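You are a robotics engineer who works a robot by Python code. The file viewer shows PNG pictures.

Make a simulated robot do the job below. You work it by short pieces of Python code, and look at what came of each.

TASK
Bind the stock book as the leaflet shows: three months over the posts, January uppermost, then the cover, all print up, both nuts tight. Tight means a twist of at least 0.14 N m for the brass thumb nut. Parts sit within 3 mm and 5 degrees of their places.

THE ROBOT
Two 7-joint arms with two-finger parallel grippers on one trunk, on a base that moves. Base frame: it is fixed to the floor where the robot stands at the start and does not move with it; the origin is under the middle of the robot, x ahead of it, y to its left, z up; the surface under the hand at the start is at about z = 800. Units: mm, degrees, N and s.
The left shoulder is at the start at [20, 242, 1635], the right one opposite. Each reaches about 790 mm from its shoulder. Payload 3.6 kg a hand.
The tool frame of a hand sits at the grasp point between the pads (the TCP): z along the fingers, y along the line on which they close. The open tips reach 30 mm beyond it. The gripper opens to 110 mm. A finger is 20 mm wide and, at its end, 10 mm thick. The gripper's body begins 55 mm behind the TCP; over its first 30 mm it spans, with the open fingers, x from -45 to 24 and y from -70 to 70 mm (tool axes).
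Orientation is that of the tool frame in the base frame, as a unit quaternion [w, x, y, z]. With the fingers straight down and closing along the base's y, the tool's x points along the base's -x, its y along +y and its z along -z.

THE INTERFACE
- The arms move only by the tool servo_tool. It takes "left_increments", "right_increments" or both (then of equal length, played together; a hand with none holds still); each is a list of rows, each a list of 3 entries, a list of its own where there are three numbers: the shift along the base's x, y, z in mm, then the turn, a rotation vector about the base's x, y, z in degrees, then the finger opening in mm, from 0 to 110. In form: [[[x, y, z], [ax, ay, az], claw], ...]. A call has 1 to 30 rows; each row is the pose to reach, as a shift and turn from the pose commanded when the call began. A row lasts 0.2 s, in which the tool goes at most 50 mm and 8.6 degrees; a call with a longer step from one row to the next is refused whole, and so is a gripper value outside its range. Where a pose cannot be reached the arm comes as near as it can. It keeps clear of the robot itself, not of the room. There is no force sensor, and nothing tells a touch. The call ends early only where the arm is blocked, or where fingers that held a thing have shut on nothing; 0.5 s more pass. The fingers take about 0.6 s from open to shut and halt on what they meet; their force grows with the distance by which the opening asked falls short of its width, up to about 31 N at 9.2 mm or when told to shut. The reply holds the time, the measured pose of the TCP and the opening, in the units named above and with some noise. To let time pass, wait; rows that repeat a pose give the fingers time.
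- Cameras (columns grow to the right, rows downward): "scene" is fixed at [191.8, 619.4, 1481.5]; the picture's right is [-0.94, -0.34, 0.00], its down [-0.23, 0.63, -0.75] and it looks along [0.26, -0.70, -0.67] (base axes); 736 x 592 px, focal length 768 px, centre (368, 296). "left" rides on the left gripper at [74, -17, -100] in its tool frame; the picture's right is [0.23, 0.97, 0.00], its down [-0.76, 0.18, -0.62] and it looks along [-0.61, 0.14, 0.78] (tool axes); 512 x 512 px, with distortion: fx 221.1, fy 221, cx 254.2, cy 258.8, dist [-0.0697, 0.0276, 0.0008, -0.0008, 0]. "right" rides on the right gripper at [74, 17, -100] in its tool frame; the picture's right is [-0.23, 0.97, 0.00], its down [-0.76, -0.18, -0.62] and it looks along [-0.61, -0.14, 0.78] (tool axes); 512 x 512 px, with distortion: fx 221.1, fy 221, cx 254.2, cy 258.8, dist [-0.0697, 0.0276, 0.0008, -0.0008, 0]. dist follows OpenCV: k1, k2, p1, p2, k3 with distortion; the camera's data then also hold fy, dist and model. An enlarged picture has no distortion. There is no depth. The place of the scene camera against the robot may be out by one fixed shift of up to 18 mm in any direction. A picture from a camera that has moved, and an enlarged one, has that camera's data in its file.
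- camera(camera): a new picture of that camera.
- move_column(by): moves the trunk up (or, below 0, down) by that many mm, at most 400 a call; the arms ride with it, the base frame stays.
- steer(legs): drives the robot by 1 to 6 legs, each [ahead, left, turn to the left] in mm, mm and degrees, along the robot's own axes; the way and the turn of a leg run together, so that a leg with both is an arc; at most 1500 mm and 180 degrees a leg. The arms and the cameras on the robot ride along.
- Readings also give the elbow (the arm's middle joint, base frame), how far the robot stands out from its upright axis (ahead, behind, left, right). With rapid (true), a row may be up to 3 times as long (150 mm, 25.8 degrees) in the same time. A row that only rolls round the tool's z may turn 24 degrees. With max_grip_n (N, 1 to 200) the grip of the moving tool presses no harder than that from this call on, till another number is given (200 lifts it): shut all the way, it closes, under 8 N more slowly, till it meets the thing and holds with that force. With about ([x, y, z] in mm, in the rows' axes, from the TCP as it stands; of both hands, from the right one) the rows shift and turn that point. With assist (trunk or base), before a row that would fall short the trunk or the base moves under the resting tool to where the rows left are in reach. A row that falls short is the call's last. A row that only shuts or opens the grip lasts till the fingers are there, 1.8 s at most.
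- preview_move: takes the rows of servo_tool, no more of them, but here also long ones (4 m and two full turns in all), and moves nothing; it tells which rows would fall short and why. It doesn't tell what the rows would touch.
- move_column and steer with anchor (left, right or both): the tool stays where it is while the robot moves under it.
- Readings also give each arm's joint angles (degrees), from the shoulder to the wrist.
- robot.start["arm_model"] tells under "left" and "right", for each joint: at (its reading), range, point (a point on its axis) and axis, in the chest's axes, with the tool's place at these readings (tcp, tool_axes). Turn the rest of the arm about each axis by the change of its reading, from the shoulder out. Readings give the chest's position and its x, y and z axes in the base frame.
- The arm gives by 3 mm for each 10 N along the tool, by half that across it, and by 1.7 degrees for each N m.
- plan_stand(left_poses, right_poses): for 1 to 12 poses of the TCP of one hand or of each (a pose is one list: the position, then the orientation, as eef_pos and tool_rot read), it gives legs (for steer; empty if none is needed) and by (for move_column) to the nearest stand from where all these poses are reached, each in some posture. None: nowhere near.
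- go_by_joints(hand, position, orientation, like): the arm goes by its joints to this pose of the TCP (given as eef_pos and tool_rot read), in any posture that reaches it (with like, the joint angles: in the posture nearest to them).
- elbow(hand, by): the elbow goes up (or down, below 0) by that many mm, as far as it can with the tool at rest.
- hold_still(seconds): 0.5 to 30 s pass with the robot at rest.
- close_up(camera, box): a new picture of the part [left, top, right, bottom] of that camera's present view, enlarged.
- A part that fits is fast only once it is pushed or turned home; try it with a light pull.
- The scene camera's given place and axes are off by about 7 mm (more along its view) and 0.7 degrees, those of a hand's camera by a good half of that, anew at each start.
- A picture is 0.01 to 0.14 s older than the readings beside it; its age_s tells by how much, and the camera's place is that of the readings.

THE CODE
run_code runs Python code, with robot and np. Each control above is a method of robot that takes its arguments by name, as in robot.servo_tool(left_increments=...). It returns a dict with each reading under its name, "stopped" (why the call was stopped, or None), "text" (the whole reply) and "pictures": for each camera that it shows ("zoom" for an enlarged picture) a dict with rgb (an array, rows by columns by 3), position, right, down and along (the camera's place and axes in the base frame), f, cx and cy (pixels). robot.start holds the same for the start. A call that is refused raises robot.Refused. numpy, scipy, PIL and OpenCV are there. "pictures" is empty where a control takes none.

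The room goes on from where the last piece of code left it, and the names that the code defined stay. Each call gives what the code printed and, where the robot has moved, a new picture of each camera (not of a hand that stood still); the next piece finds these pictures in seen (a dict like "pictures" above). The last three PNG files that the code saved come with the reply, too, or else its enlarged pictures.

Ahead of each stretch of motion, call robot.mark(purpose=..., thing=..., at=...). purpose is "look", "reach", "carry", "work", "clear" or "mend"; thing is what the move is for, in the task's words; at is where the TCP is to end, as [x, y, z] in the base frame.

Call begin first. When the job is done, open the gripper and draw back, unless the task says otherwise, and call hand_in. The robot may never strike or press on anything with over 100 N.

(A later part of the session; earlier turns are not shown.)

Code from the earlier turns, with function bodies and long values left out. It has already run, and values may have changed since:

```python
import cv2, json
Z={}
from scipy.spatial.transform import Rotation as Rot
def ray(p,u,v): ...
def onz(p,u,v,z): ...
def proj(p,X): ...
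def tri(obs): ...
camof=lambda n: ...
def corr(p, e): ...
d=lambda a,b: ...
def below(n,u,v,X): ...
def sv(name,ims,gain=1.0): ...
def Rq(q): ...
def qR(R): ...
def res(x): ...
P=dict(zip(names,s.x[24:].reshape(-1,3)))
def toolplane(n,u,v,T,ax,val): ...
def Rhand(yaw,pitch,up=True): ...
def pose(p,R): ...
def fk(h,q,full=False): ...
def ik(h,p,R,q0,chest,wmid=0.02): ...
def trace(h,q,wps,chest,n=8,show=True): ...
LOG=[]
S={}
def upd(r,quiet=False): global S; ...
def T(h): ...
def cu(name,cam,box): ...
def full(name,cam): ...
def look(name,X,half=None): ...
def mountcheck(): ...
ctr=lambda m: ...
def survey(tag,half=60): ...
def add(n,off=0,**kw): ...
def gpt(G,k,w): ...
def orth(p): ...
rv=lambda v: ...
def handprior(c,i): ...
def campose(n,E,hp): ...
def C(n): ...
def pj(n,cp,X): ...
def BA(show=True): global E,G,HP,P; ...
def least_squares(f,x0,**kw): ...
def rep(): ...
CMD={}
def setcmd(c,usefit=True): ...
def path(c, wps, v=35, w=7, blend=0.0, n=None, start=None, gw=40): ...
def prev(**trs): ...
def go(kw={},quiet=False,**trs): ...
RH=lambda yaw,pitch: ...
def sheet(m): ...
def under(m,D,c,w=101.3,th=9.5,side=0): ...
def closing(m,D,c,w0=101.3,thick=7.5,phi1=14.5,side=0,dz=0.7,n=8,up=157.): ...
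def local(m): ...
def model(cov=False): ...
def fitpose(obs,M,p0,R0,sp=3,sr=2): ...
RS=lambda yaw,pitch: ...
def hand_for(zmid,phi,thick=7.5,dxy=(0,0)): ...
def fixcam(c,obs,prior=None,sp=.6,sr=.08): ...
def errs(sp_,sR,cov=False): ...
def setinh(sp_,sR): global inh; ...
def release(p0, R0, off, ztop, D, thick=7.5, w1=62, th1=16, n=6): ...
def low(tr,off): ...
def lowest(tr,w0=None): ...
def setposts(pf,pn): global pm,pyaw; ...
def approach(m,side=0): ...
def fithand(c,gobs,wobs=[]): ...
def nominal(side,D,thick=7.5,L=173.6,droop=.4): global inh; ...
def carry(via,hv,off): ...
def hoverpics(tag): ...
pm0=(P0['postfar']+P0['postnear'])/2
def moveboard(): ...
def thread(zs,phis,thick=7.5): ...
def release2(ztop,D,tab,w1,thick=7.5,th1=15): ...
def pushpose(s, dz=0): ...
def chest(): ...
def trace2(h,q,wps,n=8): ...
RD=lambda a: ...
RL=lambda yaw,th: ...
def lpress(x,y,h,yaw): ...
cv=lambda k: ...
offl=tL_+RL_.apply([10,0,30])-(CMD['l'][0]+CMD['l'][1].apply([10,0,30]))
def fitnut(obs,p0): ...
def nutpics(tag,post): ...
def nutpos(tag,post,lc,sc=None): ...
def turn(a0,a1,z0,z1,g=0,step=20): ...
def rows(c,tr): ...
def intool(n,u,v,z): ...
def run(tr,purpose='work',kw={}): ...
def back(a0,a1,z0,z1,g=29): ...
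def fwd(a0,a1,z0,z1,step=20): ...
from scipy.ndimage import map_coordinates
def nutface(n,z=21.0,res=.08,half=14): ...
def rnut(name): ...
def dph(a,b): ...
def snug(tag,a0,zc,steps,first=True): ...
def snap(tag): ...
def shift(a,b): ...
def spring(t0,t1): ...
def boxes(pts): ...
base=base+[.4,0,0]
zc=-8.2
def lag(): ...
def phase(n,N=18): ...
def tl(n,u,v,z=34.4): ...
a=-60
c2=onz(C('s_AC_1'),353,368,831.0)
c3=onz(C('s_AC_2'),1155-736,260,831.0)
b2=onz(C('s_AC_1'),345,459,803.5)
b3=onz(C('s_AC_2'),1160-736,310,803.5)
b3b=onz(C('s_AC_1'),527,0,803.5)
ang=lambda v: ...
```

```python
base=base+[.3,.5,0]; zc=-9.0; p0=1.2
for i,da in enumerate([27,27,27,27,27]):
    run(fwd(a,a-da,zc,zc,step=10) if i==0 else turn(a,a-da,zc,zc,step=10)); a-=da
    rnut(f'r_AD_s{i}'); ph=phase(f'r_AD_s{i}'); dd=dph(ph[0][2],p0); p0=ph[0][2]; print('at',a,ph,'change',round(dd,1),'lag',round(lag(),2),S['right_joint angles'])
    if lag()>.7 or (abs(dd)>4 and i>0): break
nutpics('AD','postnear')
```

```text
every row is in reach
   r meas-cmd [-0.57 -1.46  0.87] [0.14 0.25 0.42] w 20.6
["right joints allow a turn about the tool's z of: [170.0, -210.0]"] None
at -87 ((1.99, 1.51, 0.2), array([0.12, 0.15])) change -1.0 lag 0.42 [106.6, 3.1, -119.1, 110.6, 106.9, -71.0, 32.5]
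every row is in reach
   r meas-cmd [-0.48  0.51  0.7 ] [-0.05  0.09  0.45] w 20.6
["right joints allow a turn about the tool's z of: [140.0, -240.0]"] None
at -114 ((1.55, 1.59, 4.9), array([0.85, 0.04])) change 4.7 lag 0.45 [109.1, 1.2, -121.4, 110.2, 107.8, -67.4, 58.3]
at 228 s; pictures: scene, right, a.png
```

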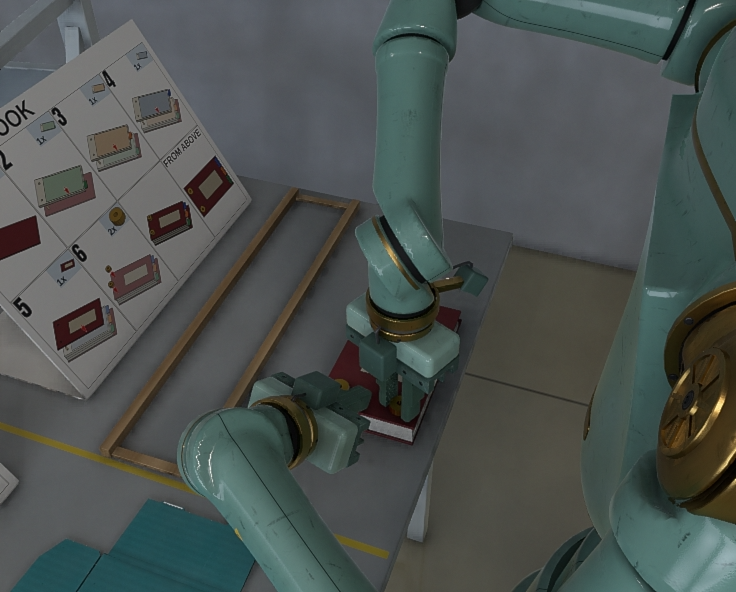

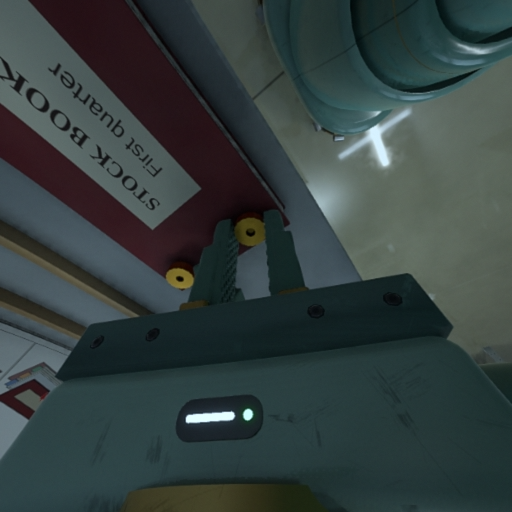

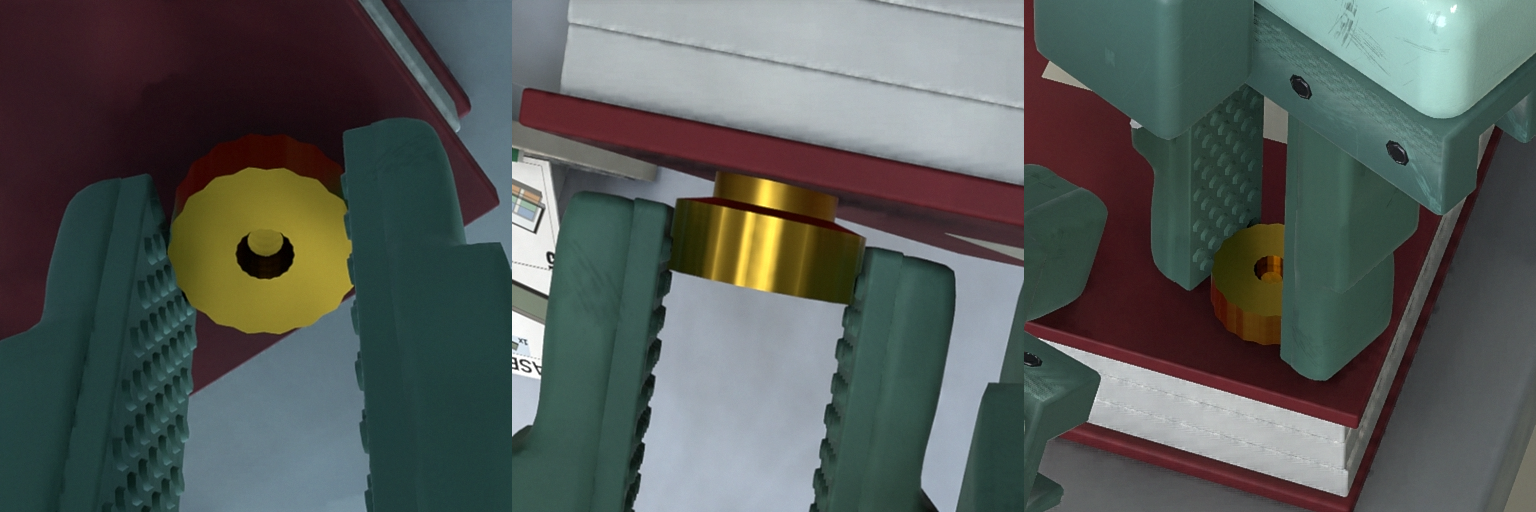

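```python
def phase(n,N=18):
    im=nutface(n,22.5).astype(float); ye=(np.minimum(im[...,0],im[...,1])-im[...,2])/(im.sum(-1)+10); ye=cv2.GaussianBlur(ye,(0,0),1.0)
    th=np.radians(np.arange(136,236,.5)); rr=np.arange(105,165,.25); c=np.array([178.,173.])
    for it in range(4):
        v=map_coordinates(ye,[c[1]+np.outer(np.sin(th),rr),c[0]+np.outer(np.cos(th),rr)],order=1); gr=np.clip(-np.gradient(v,axis=1),0,None)**4; r=(gr*rr).sum(1)/gr.sum(1)
        if it<3: c=c+np.linalg.lstsq(np.c_[np.cos(th),np.sin(th),np.cos(N*th),np.sin(N*th)],r-135.5,rcond=None)[0][:2]
    A=np.c_[np.cos(N*th),np.sin(N*th),np.ones_like(th),np.cos(th),np.sin(th)]; k=np.linalg.lstsq(A,r,rcond=None)[0]
    return (round(float((A@k-r).std()),2),round(float(np.hypot(k[0],k[1])),2),round(float(np.degrees(np.arctan2(k[1],k[0]))/N%(360/N)),1)),((c-175)*.08).round(2)
for n in ['r_Z_3','r_Z_4','r_Z_5','r_ZZ_3','r_AB_0','r_AD_s0','r_AD_s1']: print(n,phase(n))
p0=phase('r_AD_s1')[0][2]
for i,da in enumerate([14]*6):
    run(turn(a,a-da,zc,zc,step=10)); a-=da
    rnut(f'r_AE_s{i}'); ph=phase(f'r_AE_s{i}'); dd=(ph[0][2]-p0+17)%20-17; p0=ph[0][2]; print('at',a,ph,'slip',round(-dd,1),'lag',round(lag(),2))
    if lag()>.7: break
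nutpics('AE','postnear')
```

```text
r_Z_3 ((0.41, 2.02, 12.7), array([ 0.51, -0.05]))
r_Z_4 ((0.23, 2.03, 7.9), array([ 0.89, -0.  ]))
r_Z_5 ((0.24, 2.08, 6.1), array([ 0.68, -0.02]))
r_ZZ_3 ((0.23, 2.12, 5.9), array([ 0.62, -0.01]))
r_AB_0 ((0.46, 1.96, 1.3), array([ 0.08, -0.52]))
r_AD_s0 ((0.38, 2.2, 0.9), array([0.11, 0.22]))
r_AD_s1 ((0.54, 2.0, 3.8), array([0.85, 0.04]))
every row is in reach
   r meas-cmd [ 0.26 -0.26  0.39] [0.26 0.16 1.2 ] w 20.7
["right joints allow a turn about the tool's z of: [130.0, -250.0]"] None
at -128 ((0.17, 2.13, 11.2), array([0.35, 0.1 ])) slip 12.6 lag 1.2
at 229 s; pictures: scene, right, a.png
```

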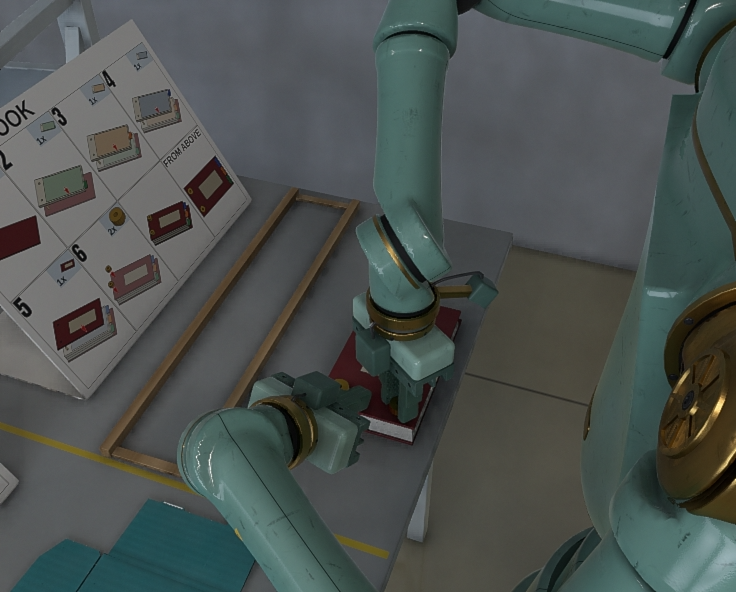

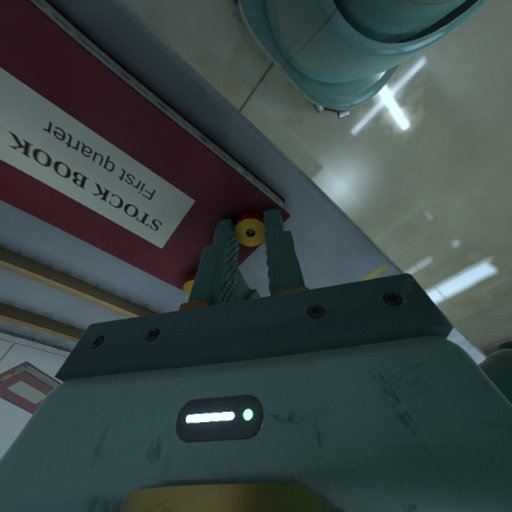

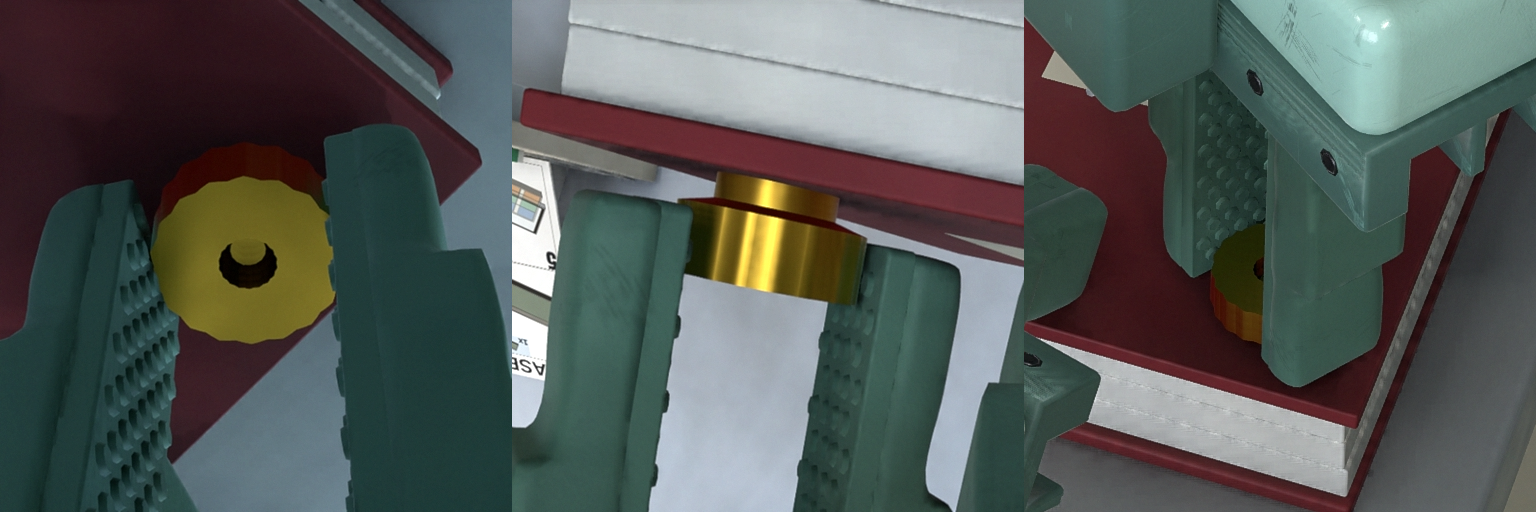

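```python
full('r_AF0_f','right')
run([(CMD['r'][0],CMD['r'][1],30)],'clear'); full('r_AF1_f','right')
print('spring-back',np.degrees(Rot.from_matrix(orth(Z['r_AF1_f'])@orth(Z['r_AF0_f']).T).as_rotvec())); rnut('r_AF_n'); print(phase('r_AF_n'))
dv=Rot.from_euler('z',0.12,degrees=True).apply([69.9,0,0]); P['postnear']=np.array([346.8,116.6,839.6]); P['postfar']=P['postnear']+dv; pm=P['postnear']+dv/2; pyaw=90.12
p=CMD['r'][0]
# the left tips lie between the posts: the right hand passes on the book's side of them
tr_r=path('r',[(p+[0,0,17],RD(a),30),(p+[8,-36,21],RD(a+8),30),(p+dv+[-8,-36,21],RD(a+20),30),(p+dv+[0,0,16],RD(a+28),30)],n=16,blend=.15)
tr_l=[CMD['l']]*3+path('l',[lpress(389,124,7,-105),lpress(372.5,124,7,-80),lpress(372.5,123,3,-80)],n=9,v=5,w=4,blend=.5); tr_l+=[tr_l[-1]]*4
def cloud(p,R,w):
    def box(x0,x1,y0,y1,z0,z1): return np.array(np.meshgrid(*[np.linspace(u,v,max(2,int((v-u)/4)+1)) for u,v in((x0,x1),(y0,y1),(z0,z1))])).reshape(3,-1).T
    h=w/2; return p+R.apply(np.vstack([box(-10,10,-h-10,h+10,2,30),box(-11,11,-h-15,h+15,-42,2),box(-13,13,-h-17.5,h+17.5,-55,-42),box(-23,23,-55,55,-100,-55),box(-45,-23,-17,17,-100,-57),box(60,100,-35,35,-126,-90),box(-38,38,-38,38,-140,-100)]))
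from scipy.spatial import cKDTree
def gap(A,B): return round(float(cKDTree(cloud(*A)).query(cloud(*B))[0].min()),1)
print([gap(A,B) for A,B in zip(tr_r,tr_l)],gap(CMD['r'],CMD['l']))
print([gap((p+dv,RD(x),30),lpress(372.5,123,0,-80)) for x in(-100,-120,-140,-160,-180)])
prev(r=tr_r,l=tr_l)
```

```text
every row is in reach
   r meas-cmd [-0.25 -0.09 -0.73] [0.22 0.17 0.14] w 30.5
["right joints allow a turn about the tool's z of: [130.0, -250.0]"] None
spring-back [-0.08  0.02 -0.95]
((0.19, 2.08, 10.0), array([0.29, 0.52]))
[8.2, 8.4, 12.8, 18.4, 24.5, 28.7, 24.5, 18.5, 13.7, 14.7, 16.5, 12.9, 7.2, 6.4, 6.6, 6.8] 8.3
[6.9, 6.7, 7.7, 10.4, 12.8]
every row is in reach
at 229 s; pictures: scene, right, 818_zoom.png
```

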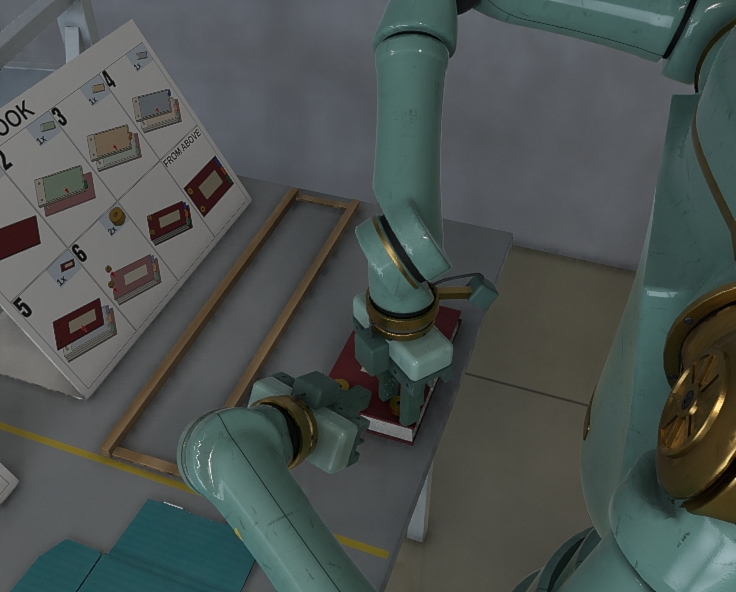

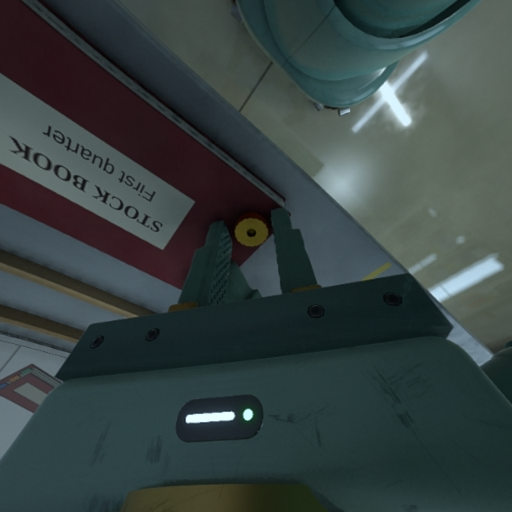

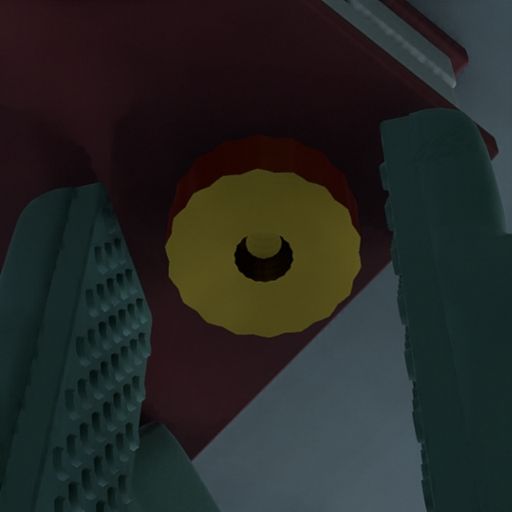

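```python
print([(q[0]-p).round().tolist() for q in tr_r[:6]])
robot.mark(purpose='reach',thing='thumb nut',at=tr_r[-1][0].tolist()); go(r=tr_r,l=tr_l); a+=28
look('r_AG_1',P['postfar']+[0,0,3],43); look('l_AG_1',[362,120,836],43); look('l_AG_2',P['postfar'],43); sv('a.png',['r_AG_1','l_AG_1','l_AG_2'],1.6)
```

```text
[[0.0, -0.0, 3.0], [0.0, -0.0, 11.0], [1.0, -5.0, 17.0], [3.0, -15.0, 19.0], [6.0, -25.0, 20.0], [9.0, -34.0, 21.0]]
t 232.9 stopped None
  left [367.8, 144.1, 858.0] [0.379, 0.557, 0.664, -0.324] 0.0 [6.2, 16.6, -18.7, 121.5, 88.5, -87.9, -25.0] [89.2, 420.2, 871.1]
  right [416.8, 116.3, 881.6] [-0.003, -0.643, 0.766, 0.001] 30.5 [106.8, 4.4, -117.2, 97.5, 115.7, -74.1, 30.7] [390.3, -142.8, 1200.6]
   r meas-cmd [ 0.34  0.17 -0.22] [-0.09  0.29  0.03] w 30.5
   l meas-cmd [-1.32  1.08  0.11] [ 0.12  0.44 -0.17] w 0.0
["left joints allow a turn about the tool's z of: [140.0, -190.0]", "right joints allow a turn about the tool's z of: [170.0, -210.0]"] None
at 233 s; pictures: scene, right, left, a.png
```

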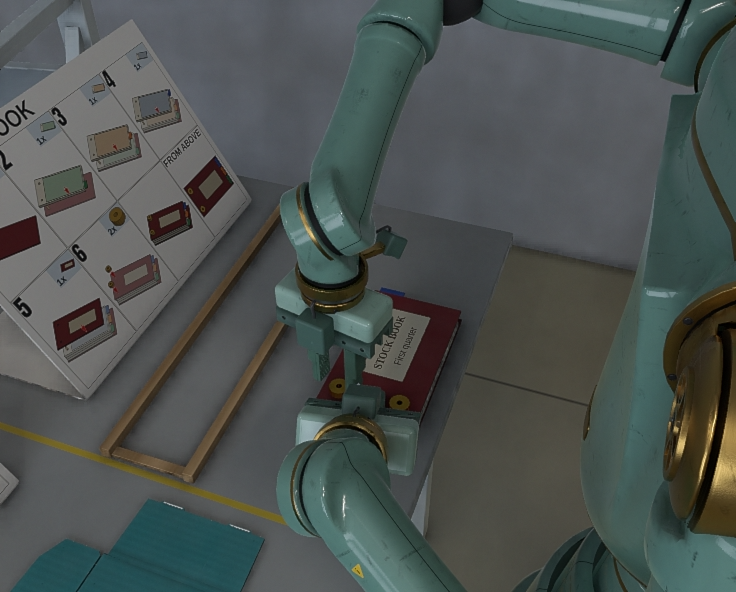

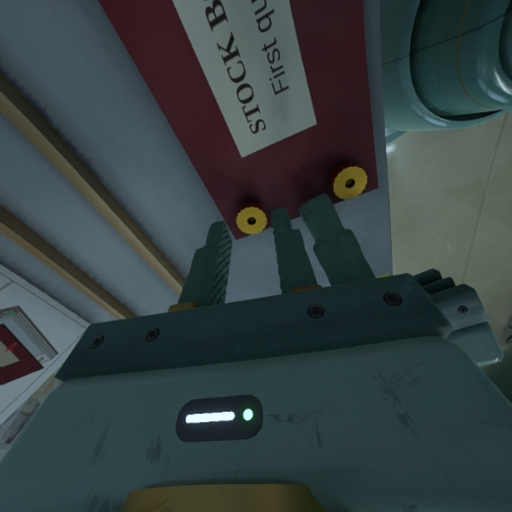

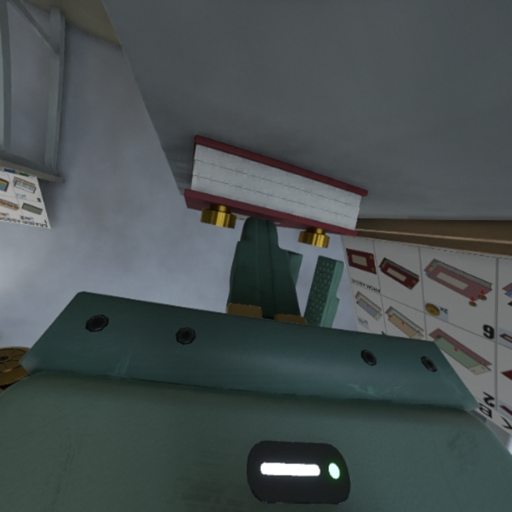

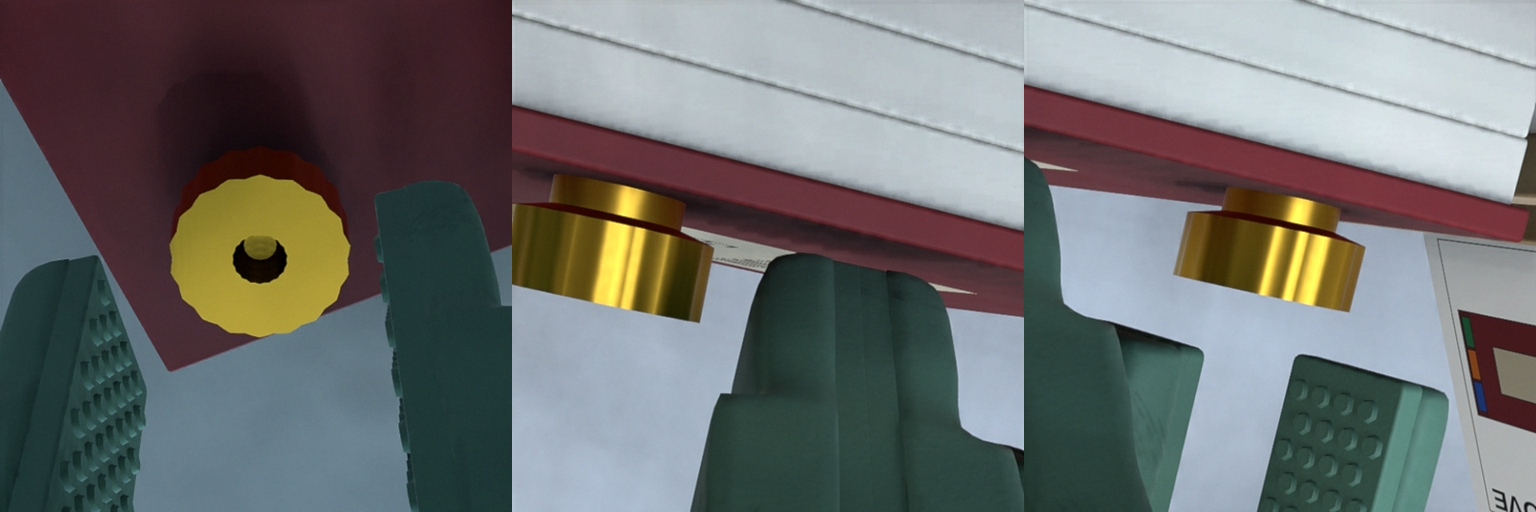

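```python
e_=intool('r_AG_1',260,259.5,38.7); print(e_); e_[2]=0
assert np.linalg.norm(e_)<2.5
base=CMD['r'][0]+CMD['r'][1].apply(e_)*.7-[0,0,16]; zc=0
tr_r=path('r',[(base,RD(a),30)],n=4); pl=lpress(372.5,123,-3.0,-80); tr_l=path('l',[(pl[0]-[0,0,offl[2]],pl[1],0)],n=4)
robot.mark(purpose='reach',thing='thumb nut',at=base.tolist()); go(r=tr_r,l=tr_l,quiet=True)
rnut('r_AH_0'); ph=phase('r_AH_0'); p0=ph[0][2]; print(ph)
for i,da in enumerate([13]*7):
    run(fwd(a,a-da,zc,zc,step=10) if i==0 else turn(a,a-da,zc,zc,step=10)); a-=da
    rnut(f'r_AH_s{i}'); ph=phase(f'r_AH_s{i}'); dd=(ph[0][2]-p0+17)%20-17; p0=ph[0][2]; print('at',a,ph,'slip',round(-dd,1),'lag',round(lag(),2))
    if lag()>.75: break
nutpics('AH','postfar')
```

```text
[ 0.07  0.71 38.7 ]
   r meas-cmd [-0.72 -0.79  0.73] [-0.06  0.2   0.02] w 30.5
   l meas-cmd [-0.13  0.26  2.78] [-0.37  0.26 -0.1 ] w 0.0
["left joints allow a turn about the tool's z of: [140.0, -200.0]", "right joints allow a turn about the tool's z of: [170.0, -210.0]"] None
((0.47, 2.02, 13.4), array([-0.64,  0.14]))
every row is in reach
   r meas-cmd [-0.92 -0.41 -0.11] [0.1  0.06 0.32] w 20.6
["right joints allow a turn about the tool's z of: [160.0, -220.0]"] None
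at -113 ((0.45, 2.16, 1.1), array([ 0.07, -0.04])) slip 12.3 lag 0.32
every row is in reach
   r meas-cmd [-0.88 -0.5  -0.33] [ 0.15 -0.18  0.98] w 20.5
["right joints allow a turn about the tool's z of: [140.0, -240.0]"] None
at -126 ((0.31, 2.04, 10.0), array([-0.54,  0.03])) slip 11.1 lag 0.98
at 236 s; pictures: scene, right, left, a.png
```

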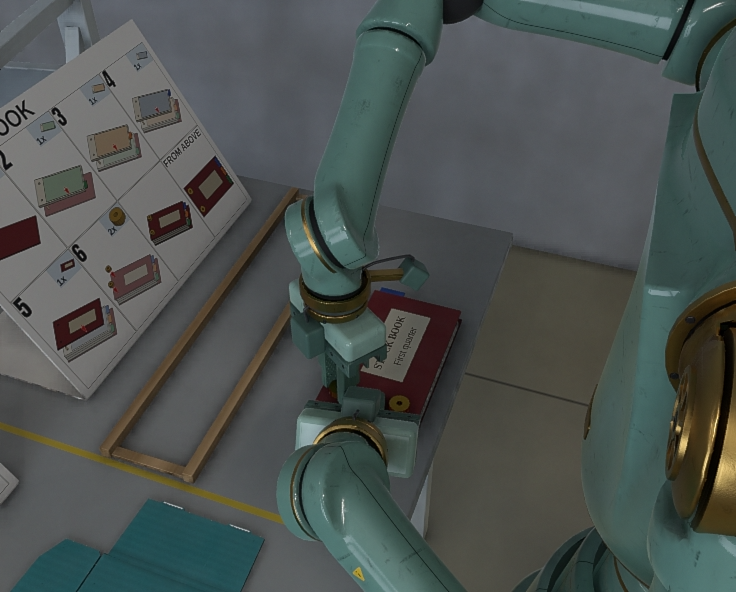

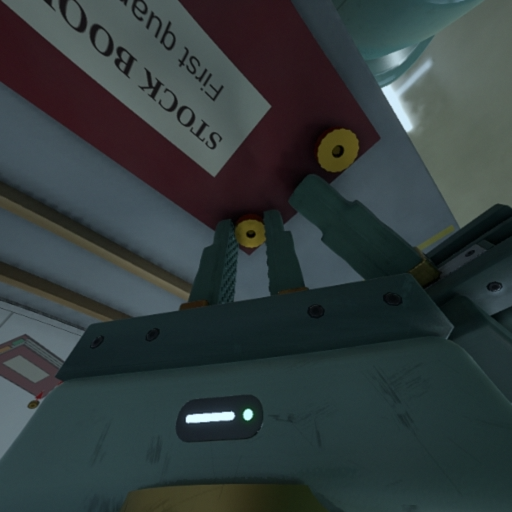

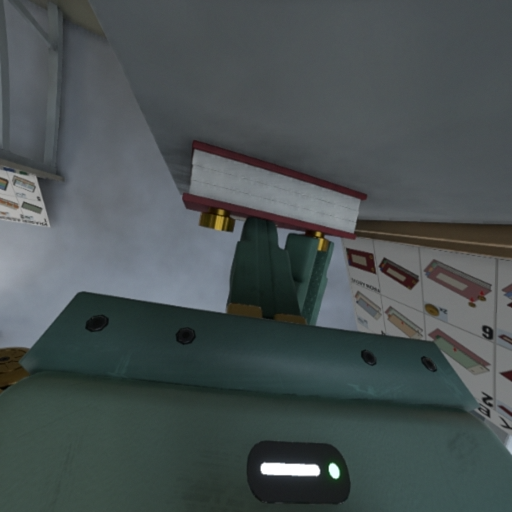

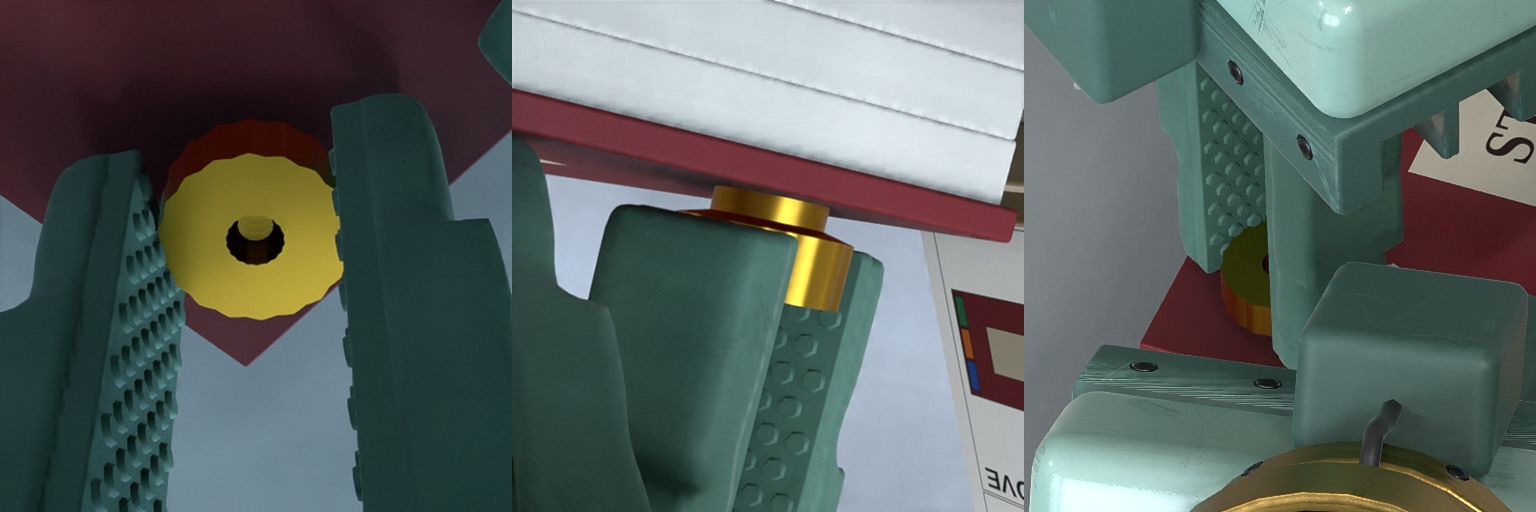

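```python
full('r_AI0_f','right')
run([(CMD['r'][0],CMD['r'][1],30)],'clear'); full('r_AI1_f','right')
print('spring-back',np.degrees(Rot.from_matrix(orth(Z['r_AI1_f'])@orth(Z['r_AI0_f']).T).as_rotvec()))
p=CMD['r'][0]
tr_r=path('r',[(p+[0,0,26],RD(a),30),(p+[0,-45,55],RD(a+3),32),(np.array([400,-120,955.]),RD(-110),90)],n=14,v=25,blend=.25)
l1=lpress(372,126,14,-80); l2=lpress(366,170,45,-80)
tr_l=path('l',[l1,l2,(np.array([385,320,935.]),RL(-88,48),90)],n=14,v=25,blend=.25)
print([gap(A,B) for A,B in zip(tr_r,tr_l)])
if 'every row' in prev(r=tr_r,l=tr_l):
    robot.mark(purpose='clear',thing='stock book',at=tr_r[-1][0].tolist()); go(r=tr_r,l=tr_l)
    look('s_AJ_1',pm+[0,0,-15],55); look('s_AJ_2',[381,-65,815],55); sv('b.png',['s_AJ_1','s_AJ_2'],1.4)
    look('l_AJ_1',pm+[0,10,-18],58); look('r_AJ_1',[381,-62,818],62); sv('a.png',['l_AJ_1','r_AJ_1'],1.7)
```

```text
every row is in reach
   r meas-cmd [-0.96 -0.55  0.04] [-0.02 -0.06  0.48] w 30.5
["right joints allow a turn about the tool's z of: [140.0, -240.0]"] None
spring-back [-0.14  0.08 -0.49]
[7.2, 6.9, 21.0, 47.2, 79.3, 114.2, 150.2, 187.1, 224.8, 263.1, 300.6, 338.2, 366.7, 376.2]
every row is in reach
t 240.0 stopped None
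  left [384.5, 319.8, 934.7] [0.259, 0.647, 0.672, -0.251] 90.3 [19.6, 50.3, -9.7, 123.6, 123.0, -103.7, -15.8] [140.9, 580.1, 980.3]
  right [399.8, -119.7, 955.4] [-0.002, -0.575, 0.818, 0.002] 88.4 [124.2, 49.6, -125.4, 126.1, 117.5, -80.6, 23.5] [284.2, -364.7, 1248.6]
   r meas-cmd [-0.07 -0.18 -0.61] [0.05 0.25 0.18] w 88.4
   l meas-cmd [-0.34 -0.1   0.45] [-0.22  0.13  0.11] w 90.3
["left joints allow a turn about the tool's z of: [190.0, -200.0]", "right joints allow a turn about the tool's z of: [160.0, -210.0]"] None
at 240 s; pictures: scene, right, left, b.png, a.png
```

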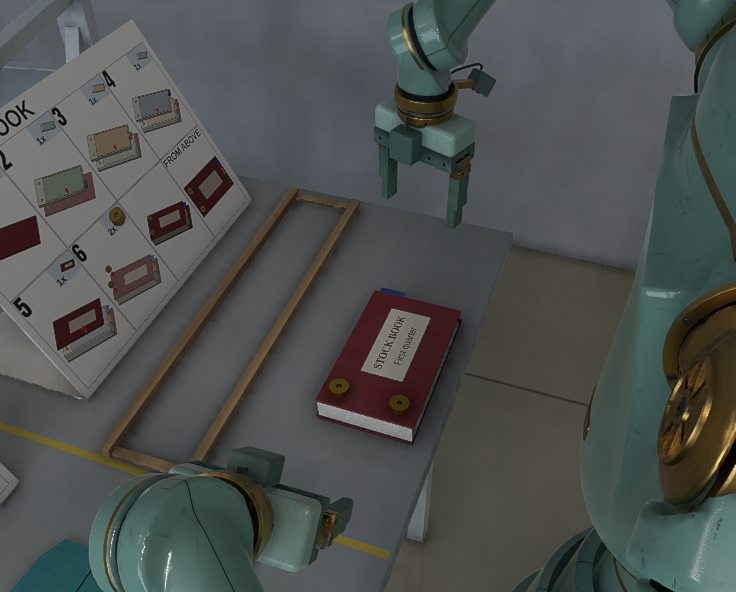

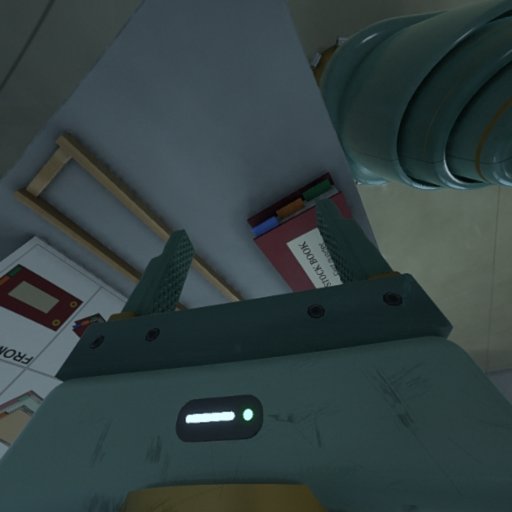

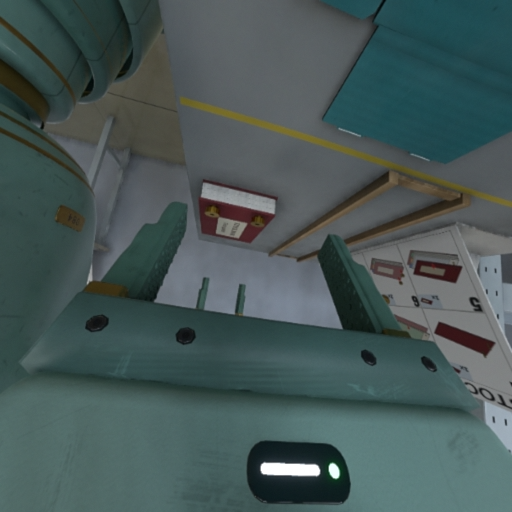

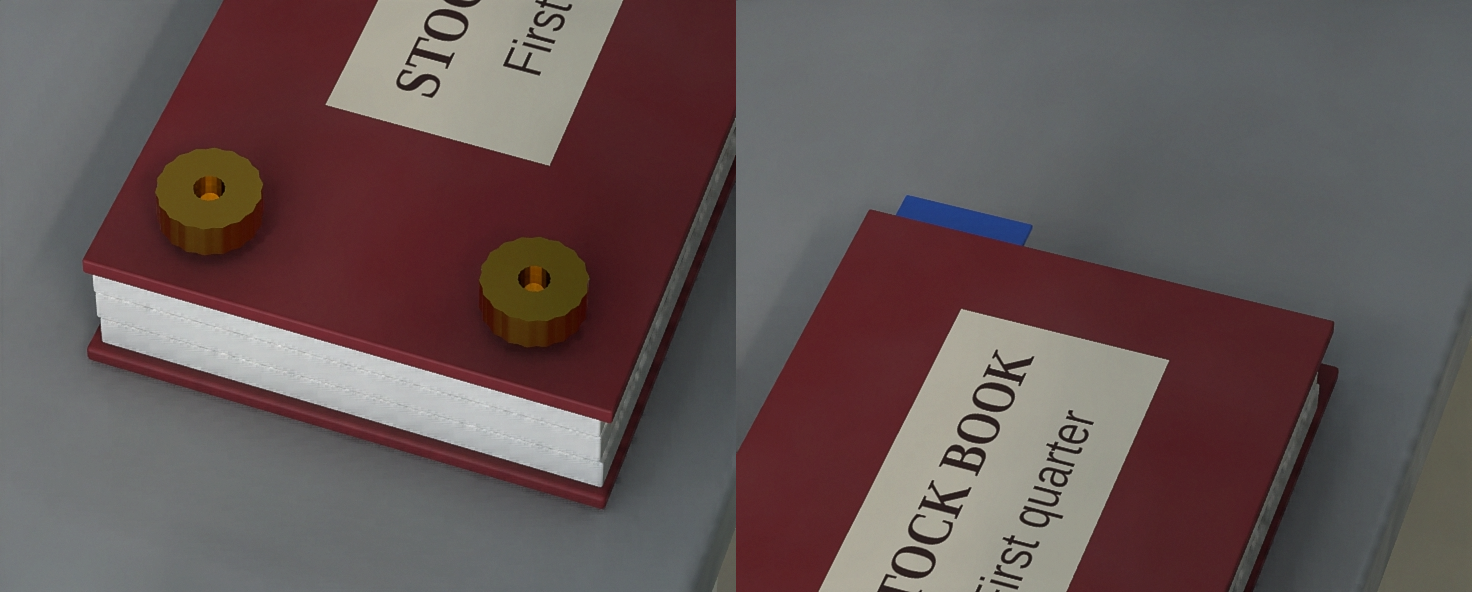

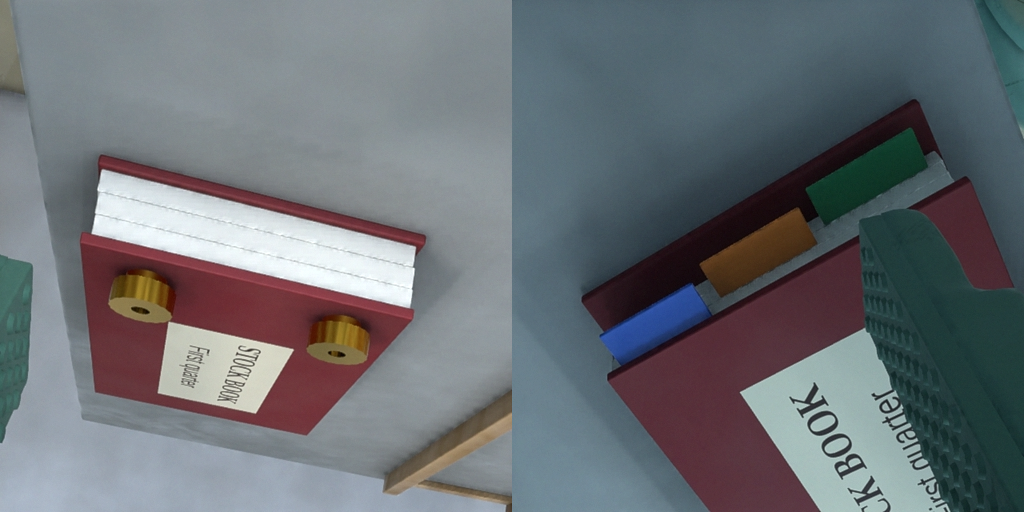

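```python
c1=C('s_AJ_1'); c2_=C('s_AJ_2')
bf=onz(c1,87,349,803.4); bn=onz(c1,605,499,803.4); br=onz(c2_,1339-736,368,803.4)
ex=(bf-bn)/np.linalg.norm(bf-bn); ey=(bn-br)/np.linalg.norm(bn-br); ex=np.array([ey[1],-ey[0],0]); o_=(bf+bn)/2-ey*17.3
loc=lambda X:np.array([(X-o_)@ex,(X-o_)@ey]).round(1)
print('board',o_,ang(ey),np.linalg.norm(bf-bn),'start',pm0)
print('nuts',loc(onz(c1,209,188.5,843)),loc(onz(c1,534.5,278.5,843)),'(want +-35,0)')
print('cover',loc(onz(c1,83,260,831)),loc(onz(c1,611,412,831)),loc(onz(c2_,868-736,209,831)),loc(onz(c2_,1334-736,321,831)),'(want +-56.7; 17.5,-174.9)')
for m,z,uv1,uv2 in[('jan',819.3,(96,295),(601,440)),('feb',811.3,(97,317),(599,461)),('mar',803.4,(102,341),(602,486))]: print(m,loc(onz(c1,*uv1,z)),loc(onz(c1,*uv2,z)),'(want +-54.7,15.7)')
fixcam('r',[('r_AJ_1',br,919-512,105),('r_AJ_1',br+ex*113.2,582-512,301),('r_AJ_1',onz(c2_,868-736,209,831),608-512,380),('r_AJ_1',onz(c2_,1334-736,321,831),972-512,184)])
cr=C('r_AJ_1')
for m,z,uv1,uv2 in[('jan',827,(600,337),(693,284)),('feb',819,(701,264),(799,208)),('mar',811,(806,189),(912,128))]: print(m,'tab',loc(onz(cr,uv1[0]-512,uv1[1],z)),loc(onz(cr,uv2[0]-512,uv2[1],z)))
```

```text
board [381.55 116.91 803.4 ] 90.02379969242796 113.35833758114617 start [378.87 116.68 839.59]
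nuts [35.2 -0.6] [-34.8  -0.8] (want +-35,0)
cover [56.5 16.5] [-56.8  16.7] [  56.8 -175.6] [ -57.  -175.7] (want +-56.7; 17.5,-174.9)
jan [54.7 15.3] [-54.7  15.2] (want +-54.7,15.7)
feb [55.2 14.7] [-54.2  14.4] (want +-54.7,15.7)
mar [54.6 14.4] [-55.1  14.3] (want +-54.7,15.7)
  cam r [ 0.41 -0.89  0.47 -0.   -0.06  0.12] res [ 1.56 -0.54  1.22  1.66 -1.5   1.17 -1.57 -1.92]
jan tab [  51.2 -187.7] [  19.3 -187.8]
feb tab [  15.6 -188.1] [ -15.8 -188.1]
mar tab [ -19.7 -188.3] [ -51.5 -188.2]
at 240 s; pictures: none, as the robot has not moved
```

Request:
hand_in()

```text
Handed in.
```

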